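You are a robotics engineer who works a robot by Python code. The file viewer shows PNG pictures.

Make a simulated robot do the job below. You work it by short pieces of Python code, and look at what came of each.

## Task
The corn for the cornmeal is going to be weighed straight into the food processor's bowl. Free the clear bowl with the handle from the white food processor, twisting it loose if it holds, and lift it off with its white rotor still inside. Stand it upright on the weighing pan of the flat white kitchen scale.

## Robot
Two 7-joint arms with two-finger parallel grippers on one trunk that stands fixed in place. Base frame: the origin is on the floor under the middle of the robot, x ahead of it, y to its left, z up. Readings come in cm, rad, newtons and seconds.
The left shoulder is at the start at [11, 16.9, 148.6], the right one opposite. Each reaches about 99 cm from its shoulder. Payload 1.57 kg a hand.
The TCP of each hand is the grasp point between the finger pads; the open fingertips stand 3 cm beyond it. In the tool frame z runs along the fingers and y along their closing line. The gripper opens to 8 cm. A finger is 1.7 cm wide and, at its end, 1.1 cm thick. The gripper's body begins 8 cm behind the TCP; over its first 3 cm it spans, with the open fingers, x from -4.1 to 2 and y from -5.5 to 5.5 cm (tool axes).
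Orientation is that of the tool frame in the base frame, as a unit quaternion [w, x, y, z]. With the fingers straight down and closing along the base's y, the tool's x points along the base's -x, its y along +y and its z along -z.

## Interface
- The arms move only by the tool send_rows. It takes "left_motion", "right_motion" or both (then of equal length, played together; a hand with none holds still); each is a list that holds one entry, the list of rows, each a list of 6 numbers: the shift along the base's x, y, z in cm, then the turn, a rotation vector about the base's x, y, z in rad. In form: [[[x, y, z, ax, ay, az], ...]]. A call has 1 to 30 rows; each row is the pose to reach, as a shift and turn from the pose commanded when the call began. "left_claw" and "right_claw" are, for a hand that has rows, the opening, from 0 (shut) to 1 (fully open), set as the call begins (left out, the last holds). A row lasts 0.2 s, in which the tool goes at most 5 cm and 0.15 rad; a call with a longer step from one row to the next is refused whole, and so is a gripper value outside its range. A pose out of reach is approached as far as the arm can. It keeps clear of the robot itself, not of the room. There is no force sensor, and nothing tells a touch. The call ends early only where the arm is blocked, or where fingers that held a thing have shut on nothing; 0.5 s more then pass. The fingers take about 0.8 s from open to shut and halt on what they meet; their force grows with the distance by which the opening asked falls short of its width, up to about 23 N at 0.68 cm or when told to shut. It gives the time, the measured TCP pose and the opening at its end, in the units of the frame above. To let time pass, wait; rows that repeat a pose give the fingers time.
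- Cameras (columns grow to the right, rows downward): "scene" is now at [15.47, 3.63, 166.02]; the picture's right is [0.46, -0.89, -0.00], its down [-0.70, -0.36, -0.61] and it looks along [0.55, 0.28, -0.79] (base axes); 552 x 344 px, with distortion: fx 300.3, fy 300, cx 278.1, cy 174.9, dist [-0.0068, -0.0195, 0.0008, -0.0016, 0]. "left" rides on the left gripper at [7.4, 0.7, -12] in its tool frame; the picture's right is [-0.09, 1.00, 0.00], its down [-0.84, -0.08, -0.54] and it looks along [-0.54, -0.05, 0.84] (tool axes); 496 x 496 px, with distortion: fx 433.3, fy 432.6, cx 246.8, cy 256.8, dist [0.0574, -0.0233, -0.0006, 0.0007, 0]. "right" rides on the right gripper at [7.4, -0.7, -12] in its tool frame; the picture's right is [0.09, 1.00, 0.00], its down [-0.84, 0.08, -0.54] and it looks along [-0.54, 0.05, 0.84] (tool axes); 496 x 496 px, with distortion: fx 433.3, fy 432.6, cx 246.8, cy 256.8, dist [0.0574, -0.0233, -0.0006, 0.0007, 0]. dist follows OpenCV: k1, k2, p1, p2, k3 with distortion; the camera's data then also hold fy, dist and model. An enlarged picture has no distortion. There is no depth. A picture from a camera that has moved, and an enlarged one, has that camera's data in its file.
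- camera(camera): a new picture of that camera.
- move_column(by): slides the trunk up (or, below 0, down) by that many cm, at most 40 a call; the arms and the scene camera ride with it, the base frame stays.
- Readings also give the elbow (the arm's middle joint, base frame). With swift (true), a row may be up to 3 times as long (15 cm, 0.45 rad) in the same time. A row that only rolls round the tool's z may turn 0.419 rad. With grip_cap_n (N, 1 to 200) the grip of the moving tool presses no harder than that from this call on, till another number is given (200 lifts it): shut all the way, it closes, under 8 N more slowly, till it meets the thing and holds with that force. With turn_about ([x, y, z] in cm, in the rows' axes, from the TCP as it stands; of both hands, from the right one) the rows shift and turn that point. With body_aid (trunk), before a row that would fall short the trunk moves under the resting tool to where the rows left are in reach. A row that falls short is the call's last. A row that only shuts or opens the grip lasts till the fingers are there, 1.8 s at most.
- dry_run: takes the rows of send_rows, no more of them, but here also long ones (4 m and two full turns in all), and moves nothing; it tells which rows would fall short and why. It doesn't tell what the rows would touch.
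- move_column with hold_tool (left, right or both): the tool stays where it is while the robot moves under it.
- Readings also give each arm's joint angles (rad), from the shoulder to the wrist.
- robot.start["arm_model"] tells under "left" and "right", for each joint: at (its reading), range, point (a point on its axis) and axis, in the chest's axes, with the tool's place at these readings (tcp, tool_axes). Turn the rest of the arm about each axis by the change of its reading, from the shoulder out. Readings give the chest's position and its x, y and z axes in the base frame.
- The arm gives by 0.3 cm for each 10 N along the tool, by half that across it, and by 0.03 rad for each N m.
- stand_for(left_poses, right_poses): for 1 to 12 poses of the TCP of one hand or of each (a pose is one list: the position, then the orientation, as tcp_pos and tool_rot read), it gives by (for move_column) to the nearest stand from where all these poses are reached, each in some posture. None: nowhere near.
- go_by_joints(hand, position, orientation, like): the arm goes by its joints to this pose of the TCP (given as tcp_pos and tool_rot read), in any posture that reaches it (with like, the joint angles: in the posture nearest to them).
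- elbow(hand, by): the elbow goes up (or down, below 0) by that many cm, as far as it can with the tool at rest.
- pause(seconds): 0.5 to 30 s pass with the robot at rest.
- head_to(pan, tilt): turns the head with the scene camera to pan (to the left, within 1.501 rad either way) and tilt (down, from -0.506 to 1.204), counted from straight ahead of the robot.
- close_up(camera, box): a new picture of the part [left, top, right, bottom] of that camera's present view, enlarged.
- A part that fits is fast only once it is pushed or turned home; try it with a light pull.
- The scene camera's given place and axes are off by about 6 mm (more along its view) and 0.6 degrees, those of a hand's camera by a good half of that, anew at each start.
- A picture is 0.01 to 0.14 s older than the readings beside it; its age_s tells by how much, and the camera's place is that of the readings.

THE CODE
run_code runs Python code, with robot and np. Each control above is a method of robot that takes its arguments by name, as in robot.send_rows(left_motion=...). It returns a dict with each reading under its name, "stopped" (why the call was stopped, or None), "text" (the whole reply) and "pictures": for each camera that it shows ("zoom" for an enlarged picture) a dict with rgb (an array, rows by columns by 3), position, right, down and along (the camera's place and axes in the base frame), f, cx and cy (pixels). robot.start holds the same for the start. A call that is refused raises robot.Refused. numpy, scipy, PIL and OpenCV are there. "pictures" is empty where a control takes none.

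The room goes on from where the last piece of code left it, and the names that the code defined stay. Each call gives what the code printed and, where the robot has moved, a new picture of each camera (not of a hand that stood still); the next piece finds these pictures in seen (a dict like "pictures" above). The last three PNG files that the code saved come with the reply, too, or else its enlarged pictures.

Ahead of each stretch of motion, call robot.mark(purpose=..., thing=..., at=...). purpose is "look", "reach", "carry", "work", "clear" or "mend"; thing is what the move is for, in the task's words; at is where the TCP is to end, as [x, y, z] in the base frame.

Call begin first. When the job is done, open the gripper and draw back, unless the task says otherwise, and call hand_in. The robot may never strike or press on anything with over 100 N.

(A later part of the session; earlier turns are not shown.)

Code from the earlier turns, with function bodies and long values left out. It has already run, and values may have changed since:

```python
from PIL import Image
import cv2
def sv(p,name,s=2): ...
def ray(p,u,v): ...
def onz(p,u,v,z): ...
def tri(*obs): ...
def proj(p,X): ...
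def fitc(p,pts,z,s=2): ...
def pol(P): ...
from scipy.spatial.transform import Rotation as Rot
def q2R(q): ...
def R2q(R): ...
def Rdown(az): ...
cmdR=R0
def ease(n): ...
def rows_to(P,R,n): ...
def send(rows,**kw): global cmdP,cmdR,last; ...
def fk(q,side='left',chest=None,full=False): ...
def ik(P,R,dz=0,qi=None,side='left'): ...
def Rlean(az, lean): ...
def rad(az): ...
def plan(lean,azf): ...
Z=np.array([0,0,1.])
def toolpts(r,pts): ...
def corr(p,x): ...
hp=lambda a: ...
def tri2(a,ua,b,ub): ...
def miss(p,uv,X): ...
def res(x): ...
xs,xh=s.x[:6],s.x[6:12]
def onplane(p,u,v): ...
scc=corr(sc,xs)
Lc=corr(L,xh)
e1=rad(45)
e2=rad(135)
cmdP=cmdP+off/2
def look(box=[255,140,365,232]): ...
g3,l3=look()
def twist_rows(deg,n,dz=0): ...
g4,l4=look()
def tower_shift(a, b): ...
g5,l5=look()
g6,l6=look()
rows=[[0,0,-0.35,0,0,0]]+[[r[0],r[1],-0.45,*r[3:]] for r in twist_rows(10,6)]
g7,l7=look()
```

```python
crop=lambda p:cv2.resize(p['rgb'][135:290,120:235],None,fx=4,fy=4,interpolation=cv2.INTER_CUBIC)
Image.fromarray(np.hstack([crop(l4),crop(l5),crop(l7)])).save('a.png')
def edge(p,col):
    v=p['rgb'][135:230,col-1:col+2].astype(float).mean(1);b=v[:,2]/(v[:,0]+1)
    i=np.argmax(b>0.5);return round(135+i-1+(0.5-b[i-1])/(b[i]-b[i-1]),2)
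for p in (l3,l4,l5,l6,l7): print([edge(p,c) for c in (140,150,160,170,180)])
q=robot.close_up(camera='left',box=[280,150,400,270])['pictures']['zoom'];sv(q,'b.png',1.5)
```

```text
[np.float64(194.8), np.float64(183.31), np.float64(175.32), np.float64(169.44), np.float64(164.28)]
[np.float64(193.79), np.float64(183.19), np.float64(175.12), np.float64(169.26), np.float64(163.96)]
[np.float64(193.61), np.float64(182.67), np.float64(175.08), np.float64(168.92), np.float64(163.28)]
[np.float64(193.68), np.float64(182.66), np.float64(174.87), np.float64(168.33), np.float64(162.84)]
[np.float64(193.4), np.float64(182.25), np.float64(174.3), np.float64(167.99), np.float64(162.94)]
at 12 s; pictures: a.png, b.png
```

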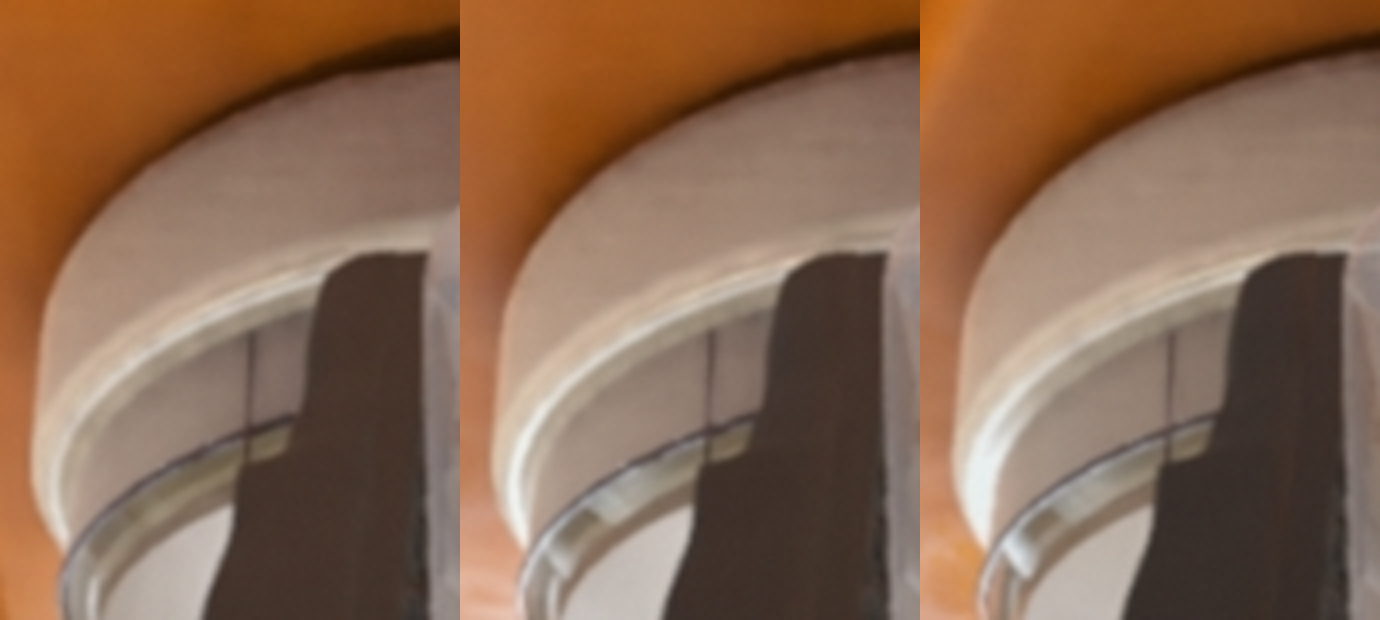

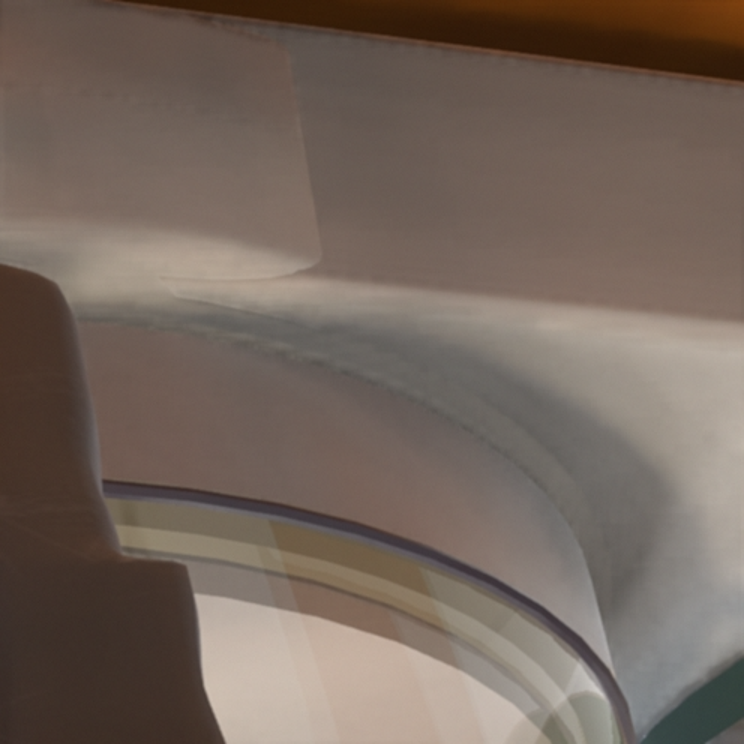

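```python
robot.mark(purpose='carry',thing='clear bowl with its rotor (lift it off the processor)',at=[float(x) for x in cmdP+13*Z])
send(rows_to(cmdP+0.3*Z,cmdR,2))
g8,l8=look();r8=last;print(tower_shift(g3,g8));print([edge(l8,c) for c in (140,150,160,170,180)])
```

```text
stopped None cmd [60.42 18.79 83.4 ] tcp [60.37, 18.8, 83.18] rot err [ 0.0038 -0.0008  0.0055] open 1.16 joints [-0.216, 0.042, 0.318, 0.4, 0.6, -0.398, 0.065] chest [0.52, 0.02, 140.07]
[array([-0.01,  0.07,  0.  ]), array([0.01, 0.05, 0.  ])]
[np.float64(193.22), np.float64(182.26), np.float64(174.27), np.float64(167.88), np.float64(162.84)]
at 13 s; pictures: scene, a.png, b.png
```

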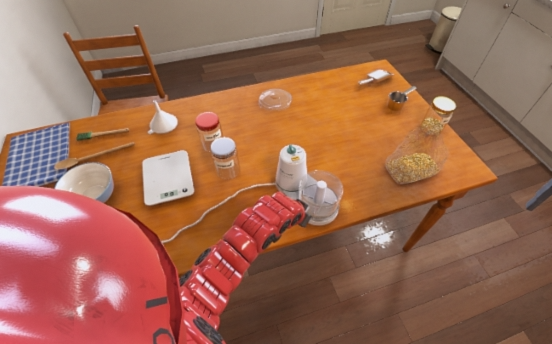

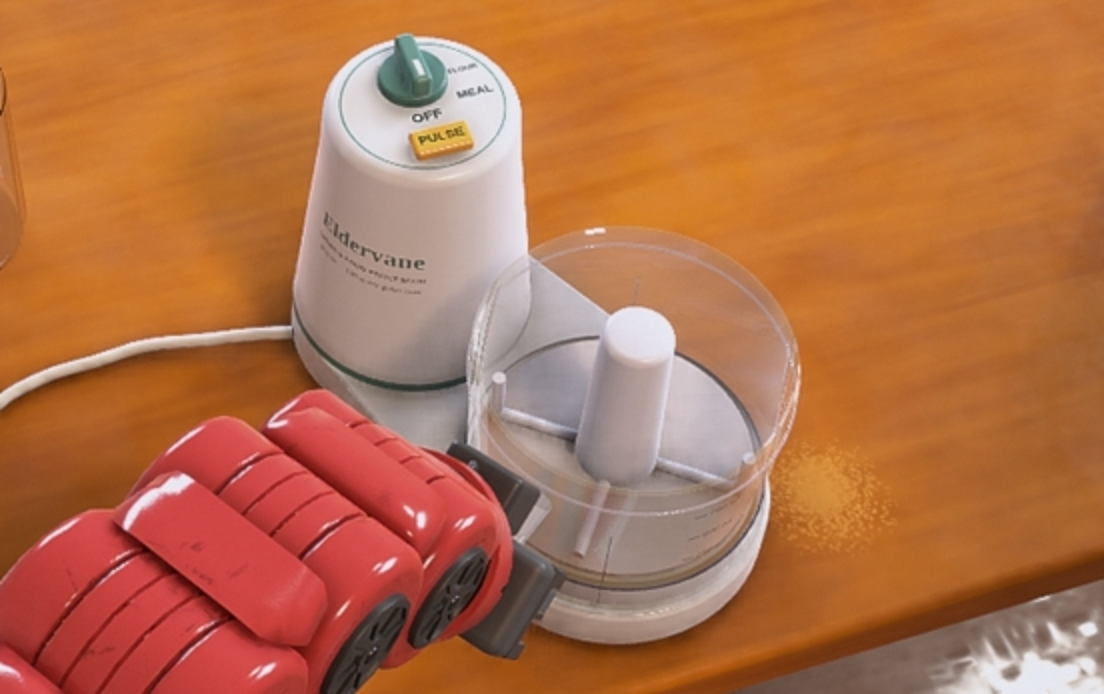

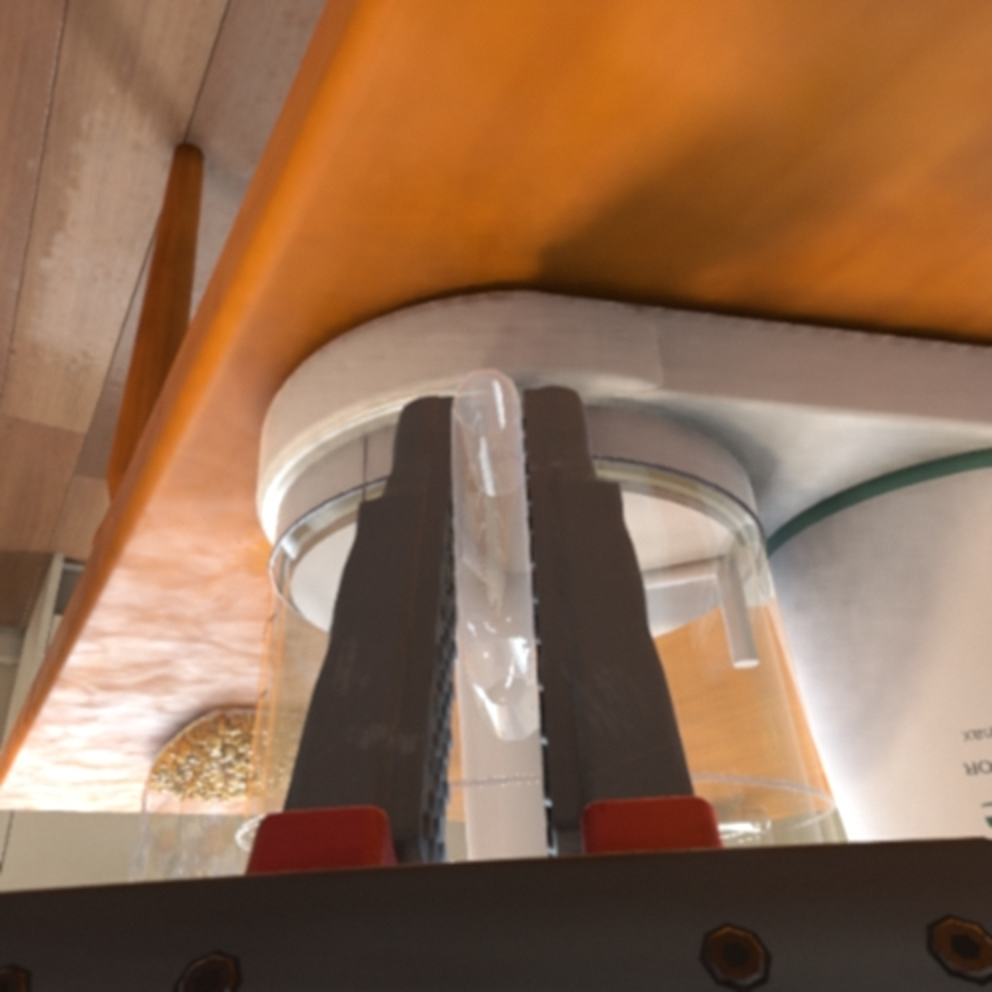

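```python
print(robot.dry_run(left_motion=[twist_rows(35,8)])['text'])
rows=twist_rows(8,5,dz=-0.08)
robot.mark(purpose='work',thing='clear bowl (twist it loose)',at=[float(x) for x in cmdP+rows[-1][:3]])
send(rows)
g9,l9=look();r9=last;print(tower_shift(g3,g9));print([edge(l9,c) for c in (140,150,160,170,180)])
```

```text
every row is in reach
stopped None cmd [60.27 17.49 83.32] tcp [60.31, 17.61, 83.24] rot err [0.0006 0.0016 0.0019] open 1.16 joints [-0.257, 0.038, 0.283, 0.414, 0.431, -0.415, 0.279] chest [0.54, 0.01, 140.09]
[array([0.01, 0.07, 0.  ]), array([0.03, 0.05, 0.  ])]
[np.float64(192.36), np.float64(181.59), np.float64(173.73), np.float64(167.71), np.float64(162.42)]
at 14 s; pictures: scene, left, a.png, b.png
```

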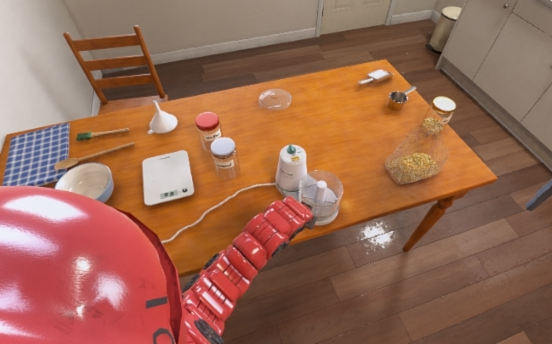

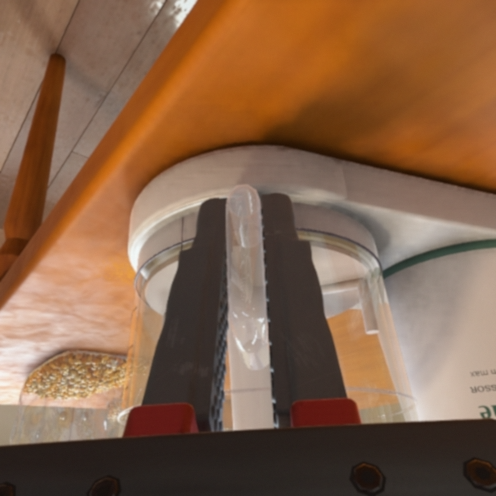

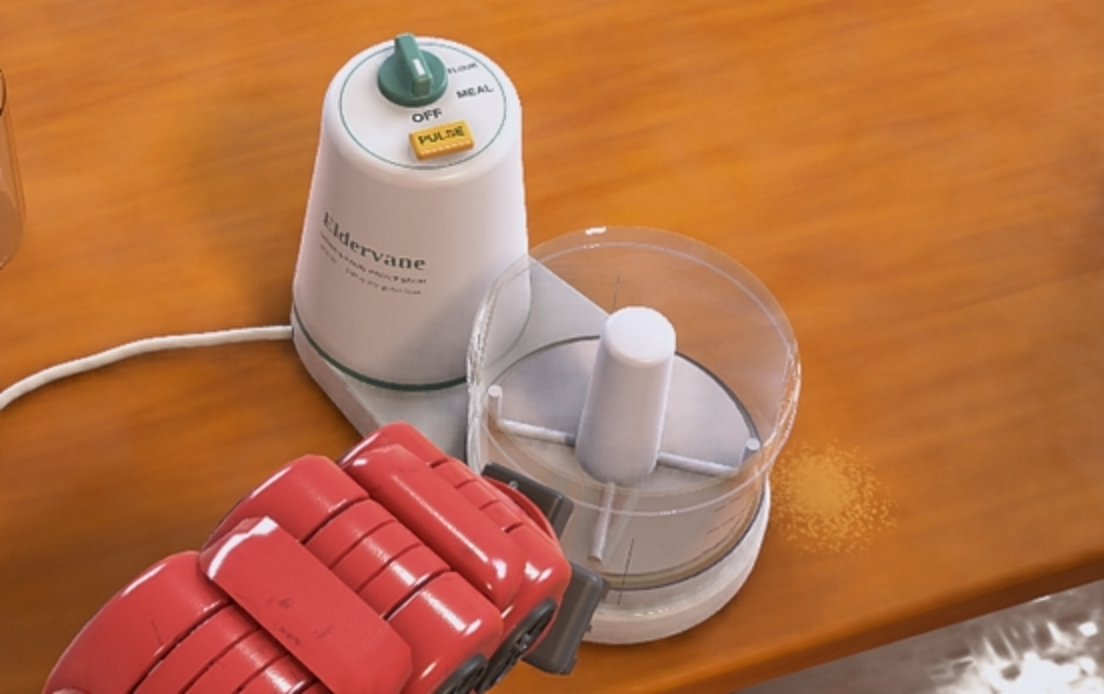

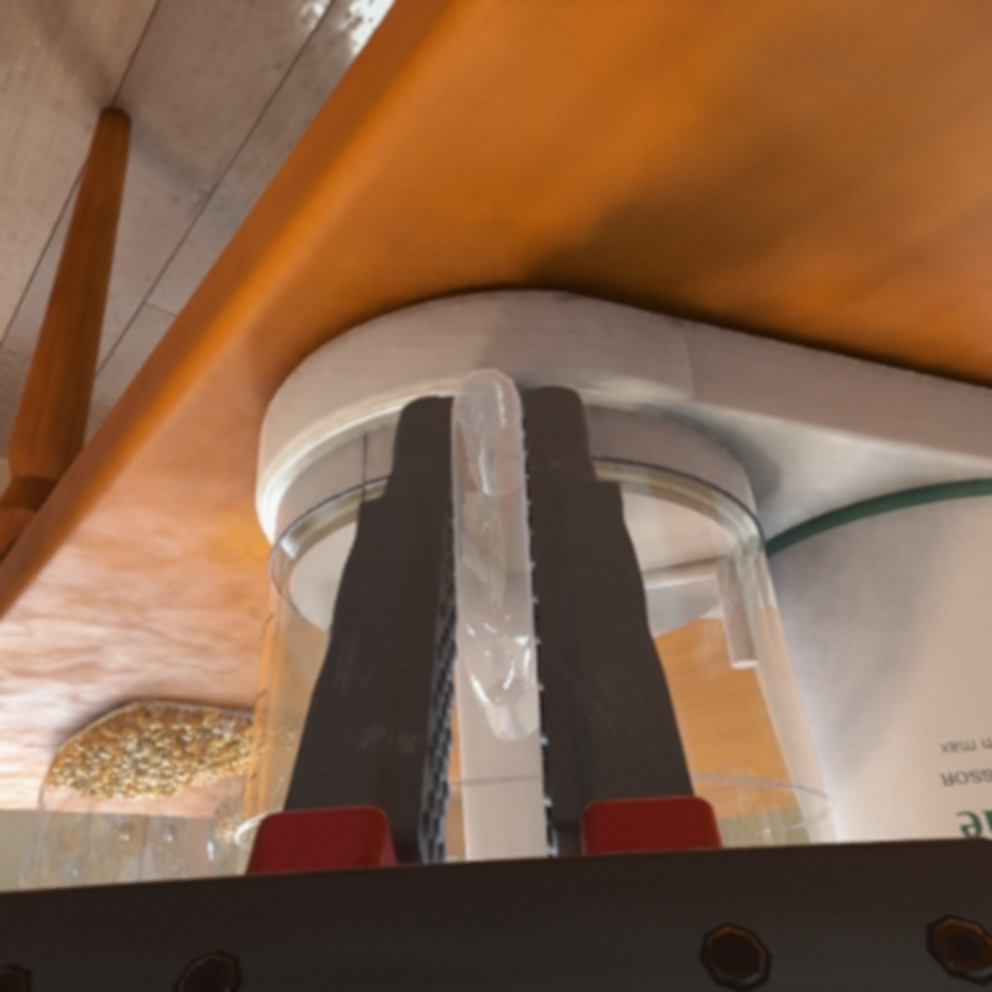

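```python
rows=twist_rows(8,5,dz=0.2)
robot.mark(purpose='work',thing='clear bowl (twist it loose)',at=[float(x) for x in cmdP+rows[-1][:3]])
send(rows)
g10,l10=look();r10=last;print(tower_shift(g3,g10));print([edge(l10,c) for c in (140,150,160,170,180)])
```

```text
stopped None cmd [60.31 16.17 83.52] tcp [60.26, 16.05, 83.45] rot err [-0.0012  0.0049  0.0069] open 1.16 joints [-0.302, 0.044, 0.244, 0.419, 0.267, -0.443, 0.466] chest [0.54, -0.02, 140.09]
[array([-0.02,  0.04,  0.  ]), array([-0.  ,  0.03,  0.  ])]
[np.float64(191.19), np.float64(178.93), np.float64(170.96), np.float64(164.56), np.float64(159.4)]
at 16 s; pictures: scene, left, a.png, b.png
```

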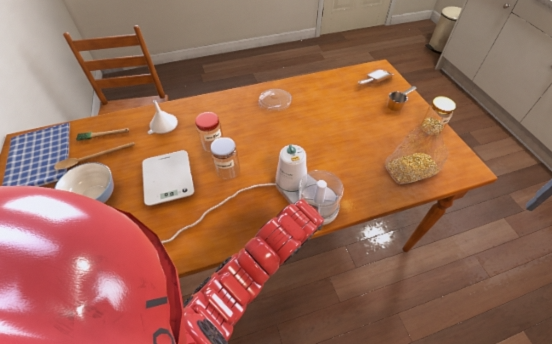

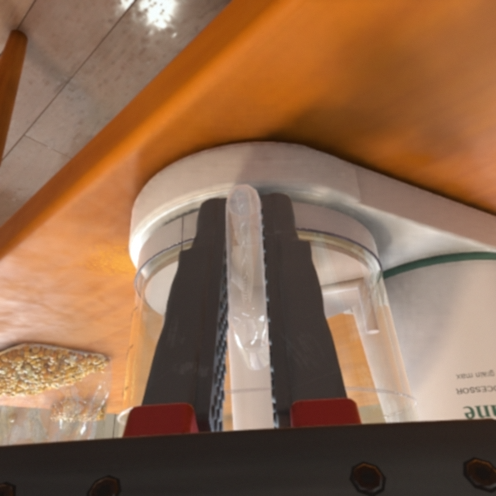

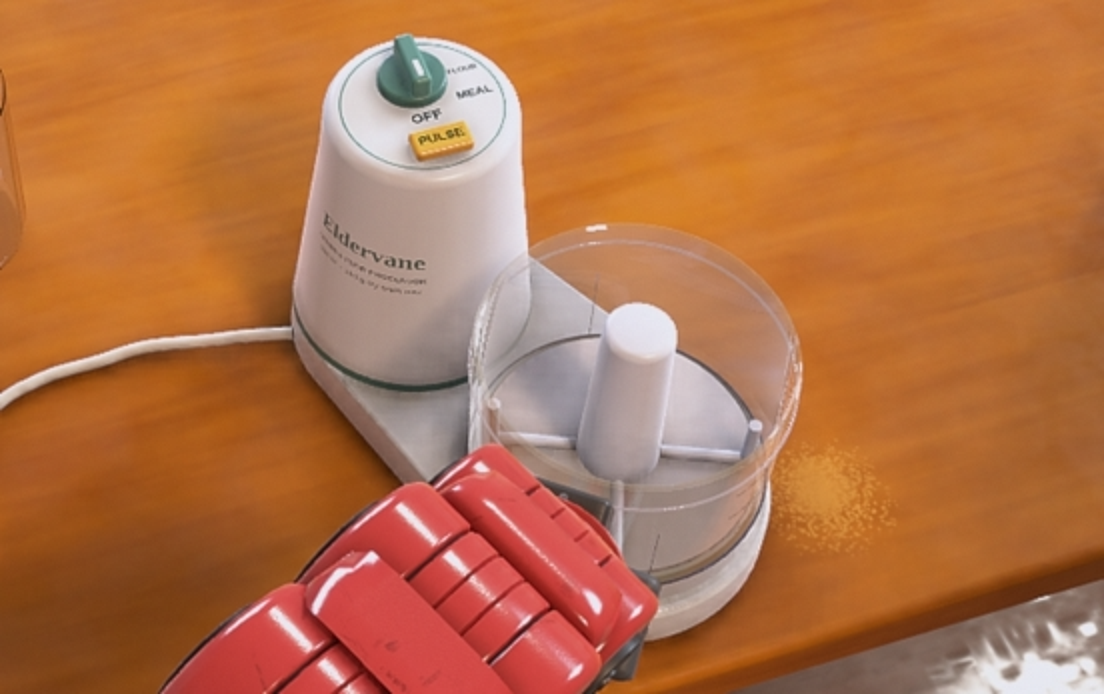

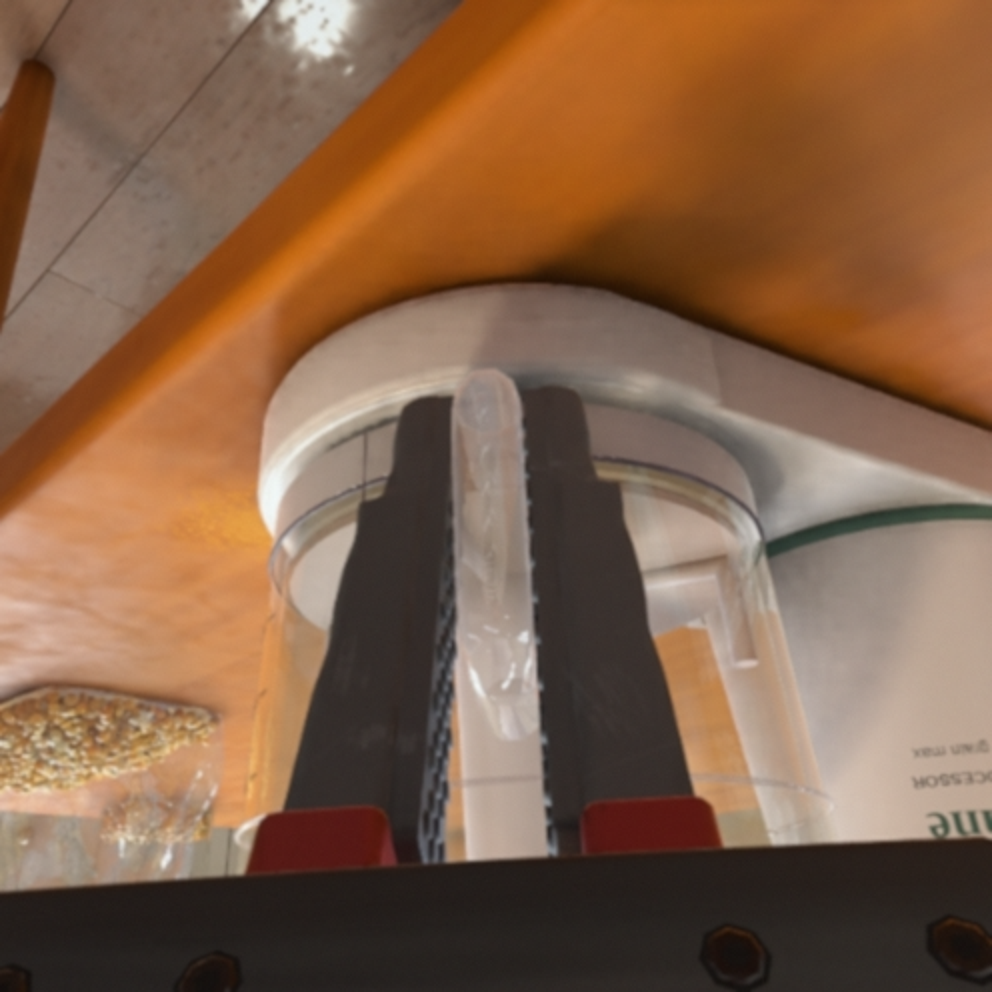

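```python
print(robot.dry_run(left_motion=[rows_to(cmdP+13*Z,cmdR,10)])['text'])
robot.mark(purpose='carry',thing='clear bowl with its rotor (lift it off the processor)',at=[float(x) for x in cmdP+7*Z])
send(rows_to(cmdP+0.8*Z,cmdR,3))
g11,l11=look();ts=tower_shift(g3,g11);ed=[edge(l11,c) for c in (150,160,170,180)];print(ts,ed)
if np.abs(ts).max()<0.15 and ed[1]<164:
    send(rows_to(cmdP+6.2*Z,cmdR,8))
    g12,l12=look();print(tower_shift(g3,g12))
```

```text
every row is in reach
stopped None cmd [60.31 16.17 84.32] tcp [60.34, 16.03, 84.3] rot err [ 0.0008  0.0075 -0.0009] open 1.16 joints [-0.291, 0.044, 0.246, 0.429, 0.278, -0.456, 0.463] chest [0.35, -0.0, 140.05]
[array([-0.01,  0.04,  0.  ]), array([0.  , 0.03, 0.  ])] [np.float64(173.71), np.float64(163.05), np.float64(155.6), np.float64(149.47)]
stopped None cmd [60.31 16.17 90.52] tcp [60.25, 16.18, 90.49] rot err [ 0.0029  0.0032 -0.0003] open 1.16 joints [-0.215, 0.051, 0.271, 0.494, 0.349, -0.536, 0.483] chest [0.34, 0.01, 140.01]
[array([-0.03,  0.03,  0.  ]), array([-0.02,  0.02,  0.  ])]
at 18 s; pictures: scene, left, a.png, b.png
```

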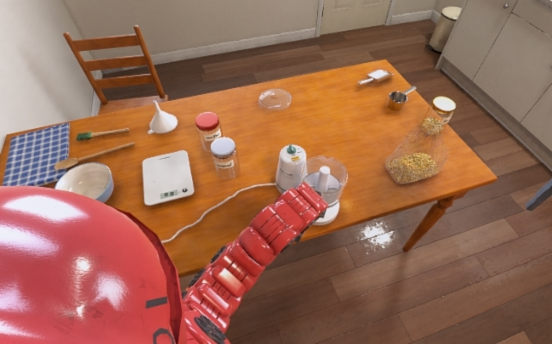

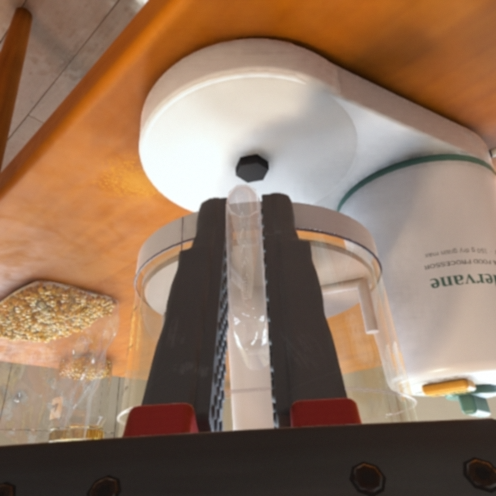

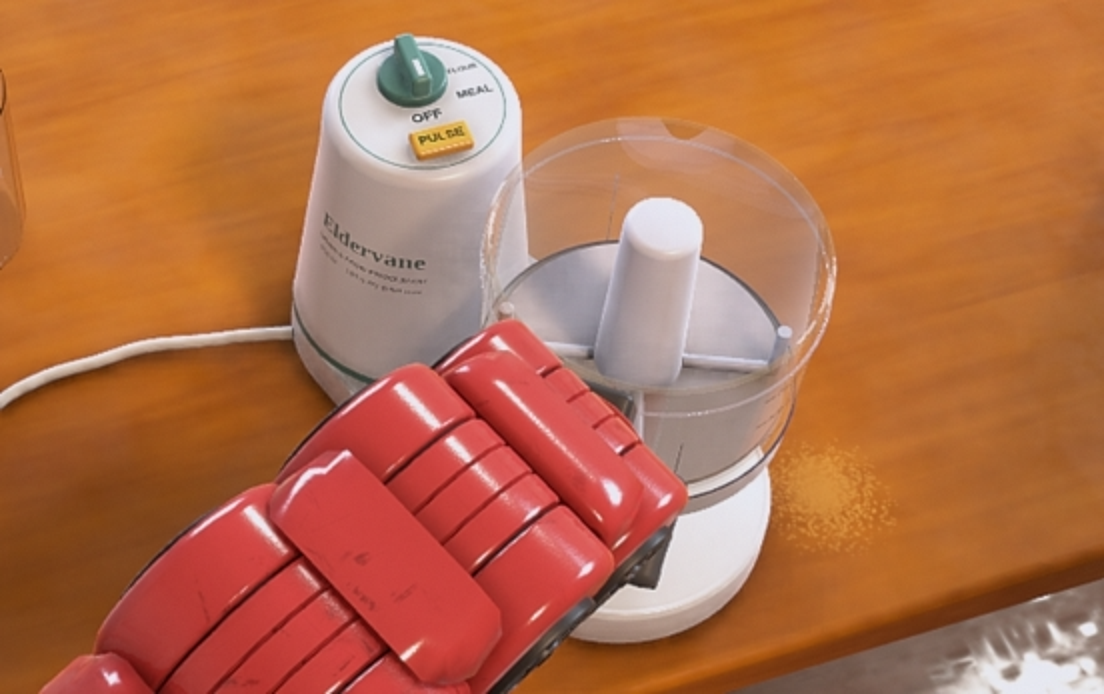

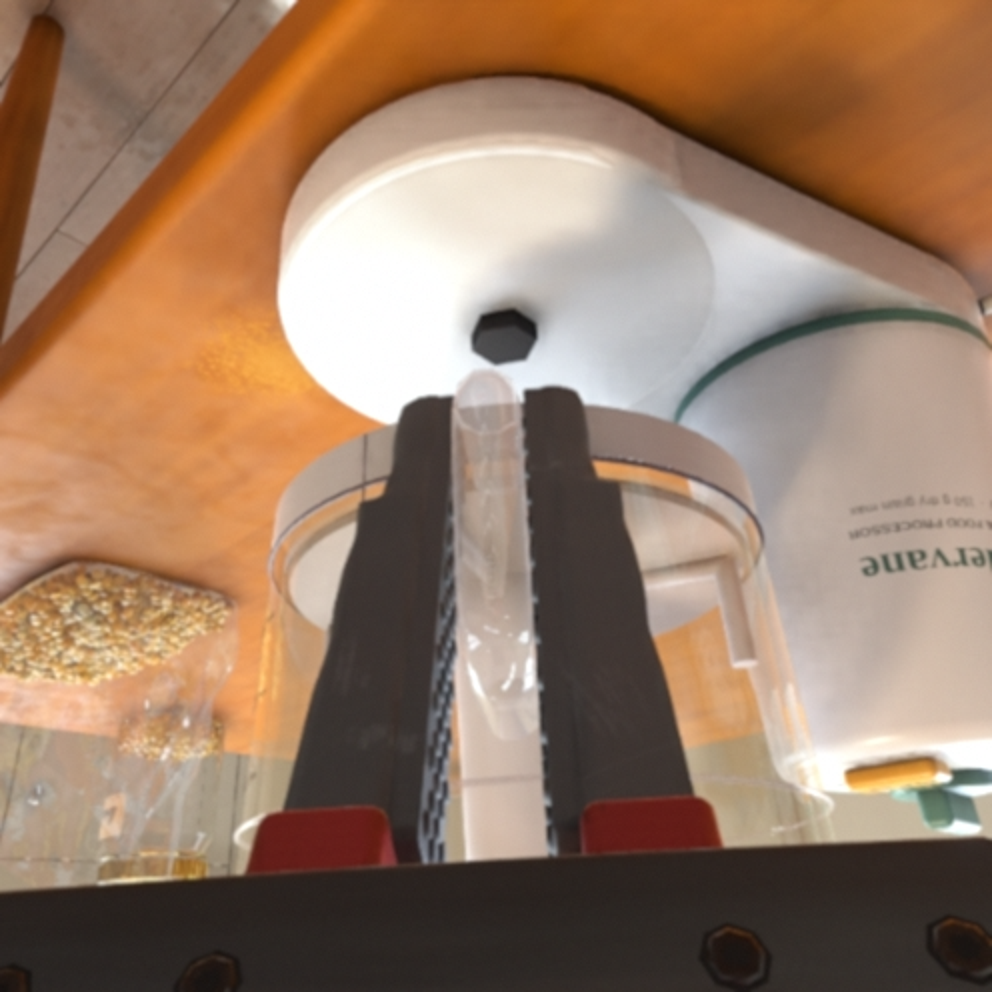

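```python
SC=np.array([57.08,72.46]);RG=9.45
az0=186;azf=228
B0=cmdP-RG*rad(az0)
ctrl=np.array([B0,[53,15,94],[54,42,96],[*SC,96]])
def carry(n):
    out=[];cl=[]
    for s in ease(n):
        B=(1-s)**3*ctrl[0]+3*s*(1-s)**2*ctrl[1]+3*s*s*(1-s)*ctrl[2]+s**3*ctrl[3]
        az=az0+(azf-az0)*s**2.0
        P=B+RG*rad(az);out.append([*map(float,P-cmdP),0.,0.,float(np.radians(az-az0))])
        cl.append((np.hypot(*(B[:2]-[74.7,29.6]))-6.9-5.2,np.hypot(*(B[:2]-[69.5,54]))-6.9-4.6))
    return out,np.array(cl)
rows,cl=carry(30);print(cl.round(1).T)
print(np.linalg.norm(np.diff(np.array(rows)[:,:3],axis=0),axis=1).round(1))
print(robot.dry_run(left_motion=[rows])['text'])
q=np.array(last['left_joint angles'])
for r in rows[2::3]:
    q,e=ik(cmdP+r[:3],Rot.from_rotvec(r[3:])*cmdR,0,q);print((cmdP+r[:3]).round(1),q.round(2),round(e,2))
Pf=np.r_[SC,81.9]+RG*rad(azf)
for dz in (-8,-10,-12,-14):
    print(dz,[round(ik(Pf-k*rad(azf),Rlean(azf,30),dz,q)[1],2) for k in (0,1,2,3)])
```

```text
[[ 1.4  1.6  2.   2.4  2.9  3.5  3.9  4.4  4.7  5.   5.2  5.4  5.6  6.1
   6.9  8.   9.5 11.3 13.5 15.9 18.5 21.1 23.7 26.2 28.4 30.4 32.  33.2
  34.  34.2]
 [25.4 25.4 25.5 25.5 25.5 25.4 25.1 24.6 23.9 22.9 21.7 20.1 18.2 16.1
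  13.8 11.4  9.   6.7  4.7  3.2  2.5  2.6  3.4  4.6  6.1  7.5  8.8  9.9
  10.5 10.7]]
[0.5 0.7 1.  1.1 1.3 1.4 1.5 1.6 1.7 1.9 2.1 2.3 2.5 2.7 2.9 3.  3.1 3.2
 3.2 3.2 3.1 2.9 2.7 2.4 2.1 1.7 1.3 0.8 0.3]
left hand would fall short: row 12, 13, 14, 15, 16 (row 12: joint 4 at its end (1 is at the shoulder); short by 1.7 cm and 0.017 rad; another posture of the arm reaches the last pose; with body_aid the robot looks for a place from which the rows are in reach)
[58.9 16.1 90.8] [-0.32  0.07  0.3   0.56  0.4  -0.64  0.69] 0.0
[55.7 16.3 91.6] [-0.28  0.05  0.3   0.61  0.42 -0.68  0.74] 0.0
[51.8 18.3 92.6] [-0.29  0.04  0.55  0.65  0.86 -0.63  1.22] 0.0
[48.7 22.8 93.6] [-0.18  0.04  0.63  0.65  1.02 -0.59  1.26] 2.11
[46.9 29.9 94.6] [ 0.08  0.06  0.63  0.65  1.11 -0.58  1.12] 2.32
[46.6 38.9 95.3] [ 0.3   0.08  0.63  0.64  1.12 -0.57  1.  ] 0.0
[47.5 48.5 95.7] [ 0.35  0.09  0.63  0.54  1.09 -0.53  0.72] 0.0
[48.9 57.1 95.9] [ 0.29  0.13  0.6   0.41  1.   -0.5   0.43] 0.0
[50.2 63.1 96. ] [ 0.27  0.21  0.51  0.29  0.76 -0.47  0.13] 0.0
[50.8 65.4 96. ] [ 0.34  0.27  0.42  0.23  0.56 -0.44  0.  ] 0.0
-8 [np.float64(0.39), np.float64(1.23), np.float64(2.07), np.float64(2.92)]
-10 [np.float64(0.0), np.float64(0.52), np.float64(1.37), np.float64(2.22)]
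-12 [np.float64(0.0), np.float64(0.0), np.float64(0.73), np.float64(1.58)]
-14 [np.float64(0.0), np.float64(0.0), np.float64(0.16), np.float64(1.02)]
at 18 s; pictures: scene
```

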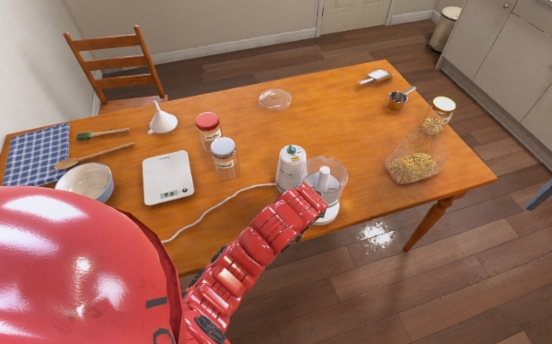

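```python
ctrl=np.array([B0,[54,15,0],[54,42,0],[*SC,0]])
def sm(t): t=np.clip(t,0,1);return t*t*(3-2*t)
def carry(n):
    out=[];cl=[]
    for s in ease(n):
        B=(1-s)**3*ctrl[0]+3*s*(1-s)**2*ctrl[1]+3*s*s*(1-s)*ctrl[2]+s**3*ctrl[3]
        B[2]=B0[2]+(97-B0[2])*sm((s-0.47)/0.5)
        az=az0+(azf-az0)*s**2.5
        P=B+RG*rad(az);out.append([*map(float,P-cmdP),0.,0.,float(np.radians(az-az0))])
        cl.append((np.hypot(*(B[:2]-[74.7,29.6]))-6.9-5.2,np.hypot(*(B[:2]-[69.5,54]))-6.9-4.6,B[2]-4.1))
    return out,np.array(cl)
rows,cl=carry(30);print(cl.round(1).T)
print(robot.dry_run(left_motion=[rows])['text'])
q=np.array(last['left_joint angles'])
for r in rows[2::3]:
    q,e=ik(cmdP+r[:3],Rot.from_rotvec(r[3:])*cmdR,0,q);print((cmdP+r[:3]).round(1),q.round(2),round(e,2))
```

```text
[[ 1.4  1.6  1.9  2.4  2.8  3.3  3.7  4.1  4.4  4.6  4.8  4.9  5.2  5.7
   6.5  7.6  9.2 11.1 13.4 15.8 18.4 21.1 23.7 26.2 28.4 30.4 32.  33.2
  34.  34.2]
 [25.4 25.4 25.5 25.5 25.5 25.3 25.  24.5 23.8 22.8 21.5 19.9 18.1 15.9
  13.6 11.2  8.8  6.5  4.5  3.1  2.4  2.5  3.3  4.6  6.1  7.5  8.8  9.9
  10.5 10.7]
 [86.4 86.4 86.4 86.4 86.4 86.4 86.4 86.4 86.4 86.4 86.4 86.4 86.4 86.4
  86.5 86.9 87.5 88.3 89.2 90.1 90.9 91.6 92.1 92.5 92.8 92.9 92.9 92.9
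  92.9 92.9]]
every row is in reach
[59.  16.1 90.5] [-0.31  0.07  0.28  0.56  0.36 -0.64  0.65] 0.0
[55.9 16.4 90.5] [-0.28  0.04  0.27  0.6   0.35 -0.67  0.68] 0.0
[52.2 18.4 90.5] [-0.2   0.02  0.31  0.64  0.44 -0.68  0.77] 0.0
[49.1 23.1 90.5] [-0.2  -0.01  0.63  0.65  0.88 -0.56  1.25] 0.31
[47.2 30.4 90.6] [ 0.05 -0.    0.63  0.65  0.92 -0.54  1.1 ] 0.17
[46.7 39.4 92.4] [ 0.27  0.04  0.63  0.61  1.04 -0.52  0.87] 0.0
[47.4 48.9 95. ] [ 0.36  0.09  0.63  0.52  1.11 -0.51  0.63] 0.0
[48.8 57.3 96.6] [ 0.31  0.13  0.61  0.41  1.03 -0.5   0.37] 0.0
[50.2 63.2 97. ] [ 0.27  0.21  0.52  0.29  0.79 -0.48  0.13] 0.0
[50.8 65.4 97. ] [ 0.32  0.27  0.44  0.23  0.59 -0.45  0.01] 0.0
at 18 s; pictures: scene
```

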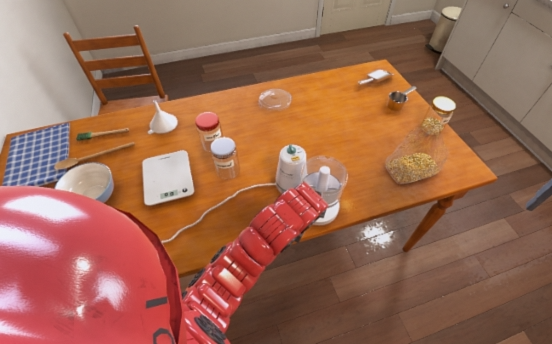

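```python
robot.mark(purpose='carry',thing='clear bowl with its rotor, to the weighing pan of the kitchen scale',at=[float(x) for x in Pf])
send(rows)
g13,l13=look([105,105,245,225]);r13=last
```

```text
stopped None cmd [50.76 65.44 97.  ] tcp [50.83, 65.47, 96.98] rot err [-0.0021  0.0019  0.0025] open 1.16 joints [0.504, 0.225, 0.353, 0.307, 0.534, -0.483, 0.093] chest [0.41, 0.01, 140.04]
at 25 s; pictures: scene, left, a.png, b.png
```

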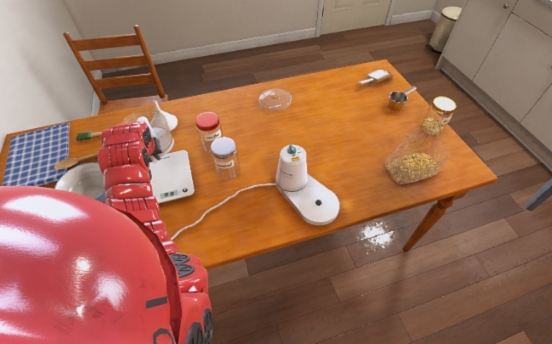

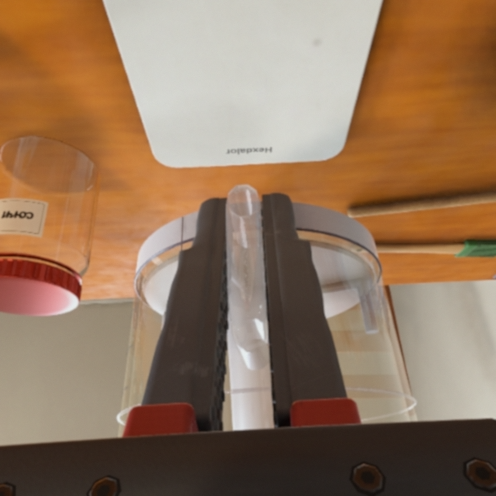

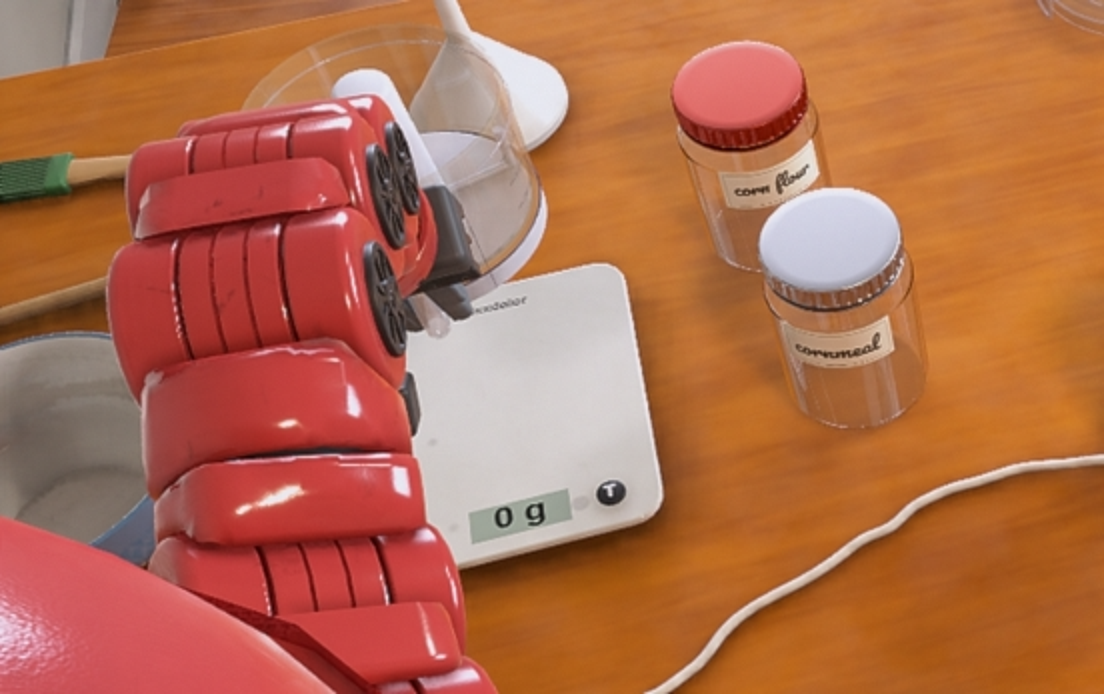

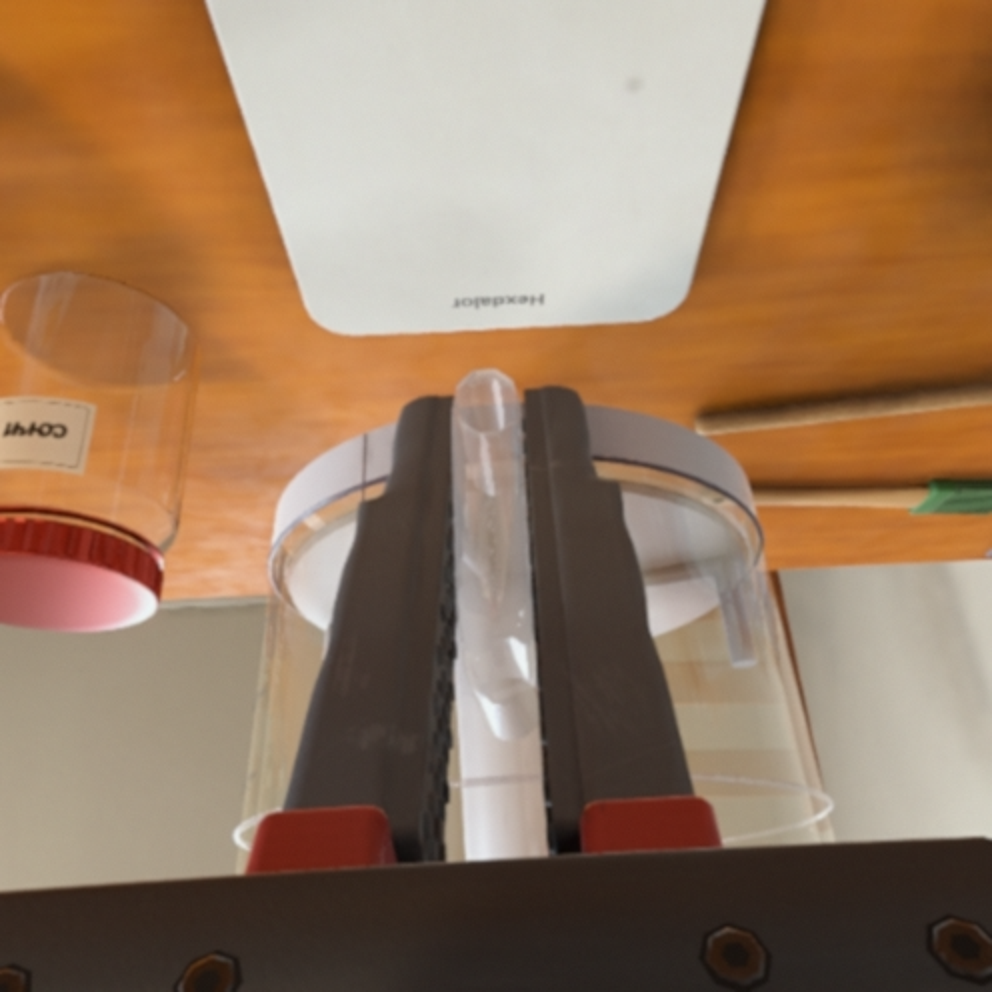

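```python
l13c=corr(l13,xh)
print('spot',tri((l13c,*hp((633,85))),(scc,*hp((450,383))),(Lc,*hp((945,323)))))
print('r',tri((l13c,*hp((455,303))),(scc,*hp((601,153))),(Lc,*hp((950,549)))))
E={}
for n,uv in dict(right=(250,140),left=(728,140),back=(500,328)).items():
    X=onz(l13c,*hp(uv),77.8);E[n]=X;print(n,round(X@e1,2),round(X@e2,2))
Bc=np.array(last['left_tcp_pos'])-9.4*rad(azf);print('bowl',Bc@e1,Bc@e2)
if abs((E['right']@e2+E['left']@e2)/2-Bc@e2)<0.6:
    last=robot.move_column(by=-13);print(last['text'])
    g14,l14=look([70,90,230,220])
```

```text
spot (array([51.6 , 73.65, 77.97]), [0.11, 0.06, 0.05])
r (array([63.63, 76.26, 77.77]), [0.09, 0.09, 0.16])
right 90.19 2.39
left 91.24 19.3
back 100.86 10.92
bowl 91.62363627868847 10.844001265254736
clock: 26.8
left_tcp_pos: [50.77, 65.56, 84.11]
left_tool_rot: [0.235, -0.394, 0.882, 0.104]
left_opening: 1.16
left_joint angles: [0.457, 0.223, 0.387, 0.298, 0.581, -0.476, 0.096]
left_elbow: [28.18, 42.76, 102.44]
right_tcp_pos: [66.55, -31.01, 103.88]
right_tool_rot: [-0.001, 0.0, 1.0, 0.0]
right_opening: 8.01
right_joint angles: [0.89, 0.552, -0.424, 0.112, 0.075, -0.691, -0.007]
right_elbow: [47.11, -30.84, 125.9]
trunk travel left (down, up): [-67.0, 22.0]
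chest position: [0.38, 0.14, 127.01]
chest axes: [[1.0, 0.0, -0.0029], [0.0, 1.0, -0.0007], [0.0029, 0.0007, 1.0]]
head pan, tilt: [0.473, 0.909]
at 27 s; pictures: scene, right, left, a.png, b.png
```

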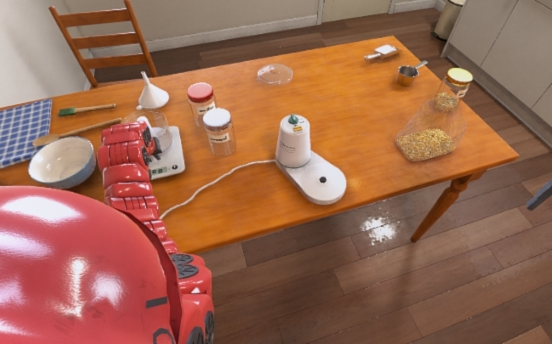

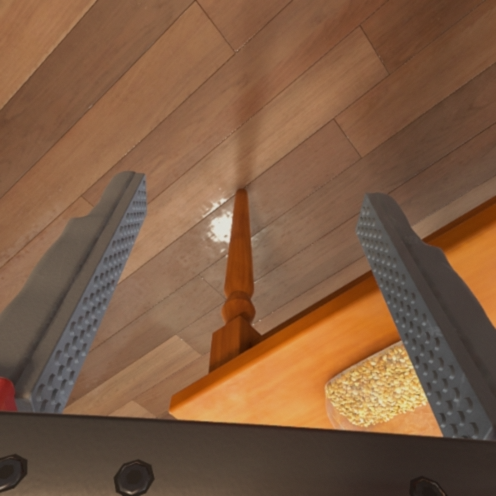

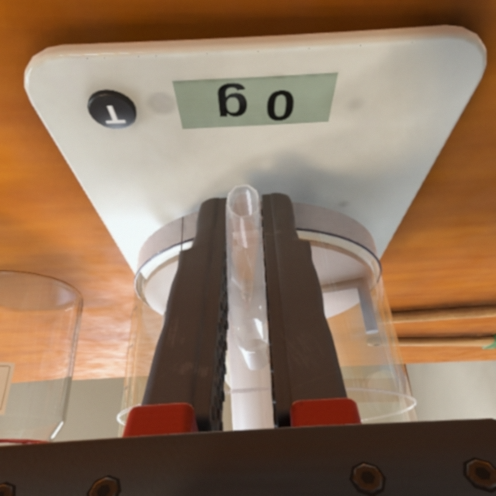

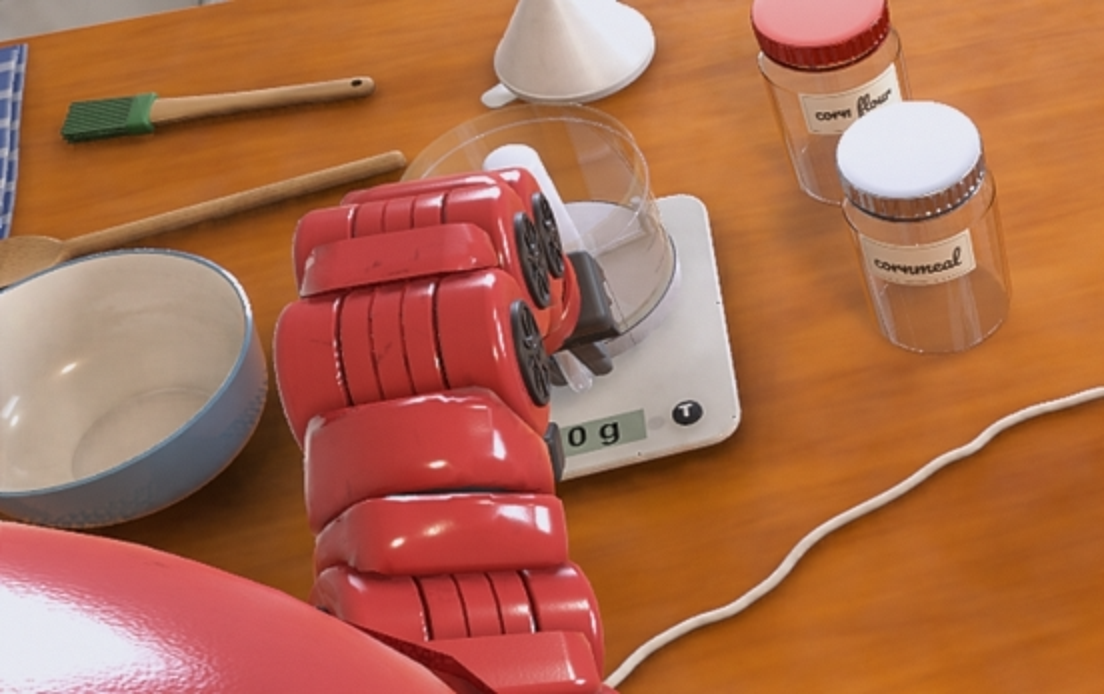

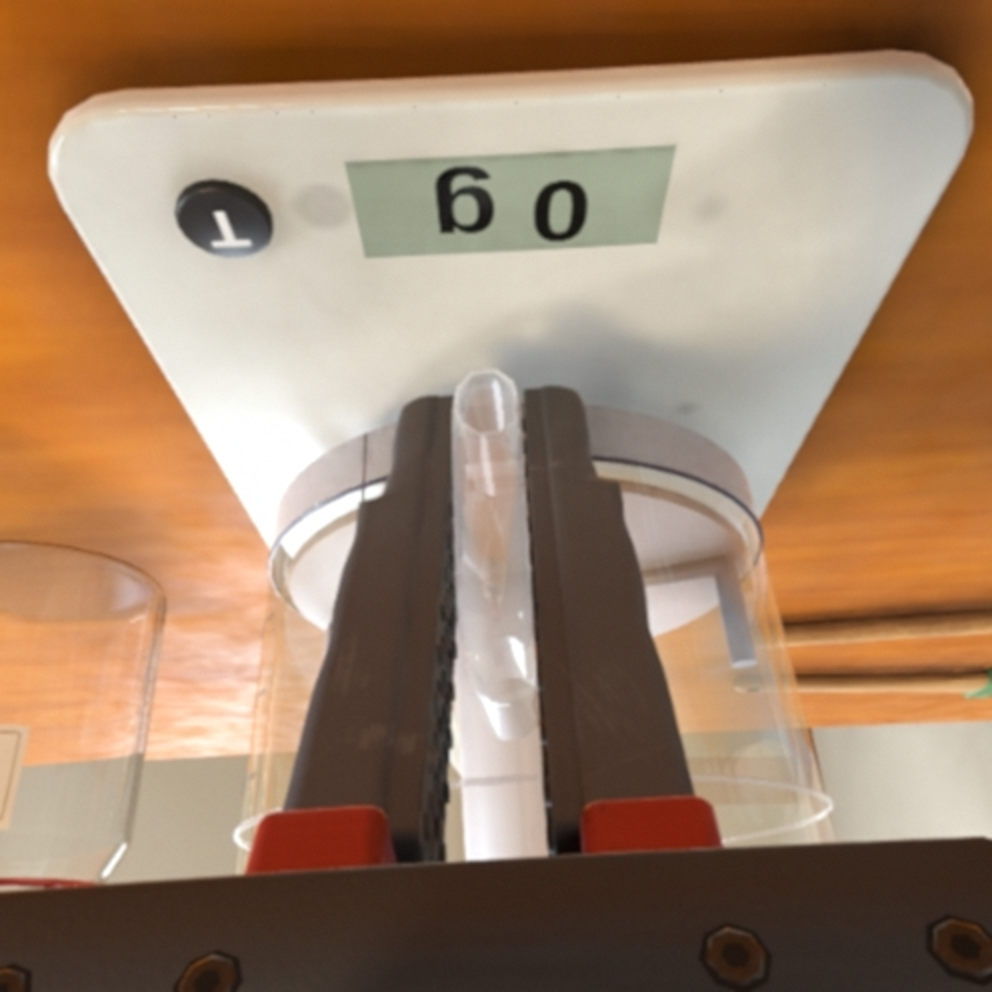

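```python
cmdP=cmdP-13*Z
l14c=corr(l14,xh)
print(tri((l14c,*hp((658,242))),(Lc,*hp((816,262)))),tri((l14c,*hp((345,163))),(Lc,*hp((667,335)))),tri((l14c,*hp((677,145))),(Lc,*hp((779,225)))))
rows=rows_to(cmdP-2.15*Z,cmdR,6)
d=robot.dry_run(left_motion=[rows])['text'];print(d)
if 'every row' in d:
    send(rows)
    g15,l15=look([70,90,230,220])
```

```text
(array([48.31, 67.94, 78.33]), [0.01, 0.01]) (array([50.69, 62.12, 78.54]), [0.03, 0.03]) (array([46.72, 66.37, 78.28]), [0.0, 0.0])
every row is in reach
stopped None cmd [50.76 65.44 81.85] tcp [50.77, 65.41, 81.91] rot err [-0.0013  0.0001  0.0023] open 1.16 joints [0.445, 0.22, 0.377, 0.281, 0.565, -0.452, 0.079] chest [0.4, 0.14, 127.01]
at 28 s; pictures: scene, left, a.png, b.png
```

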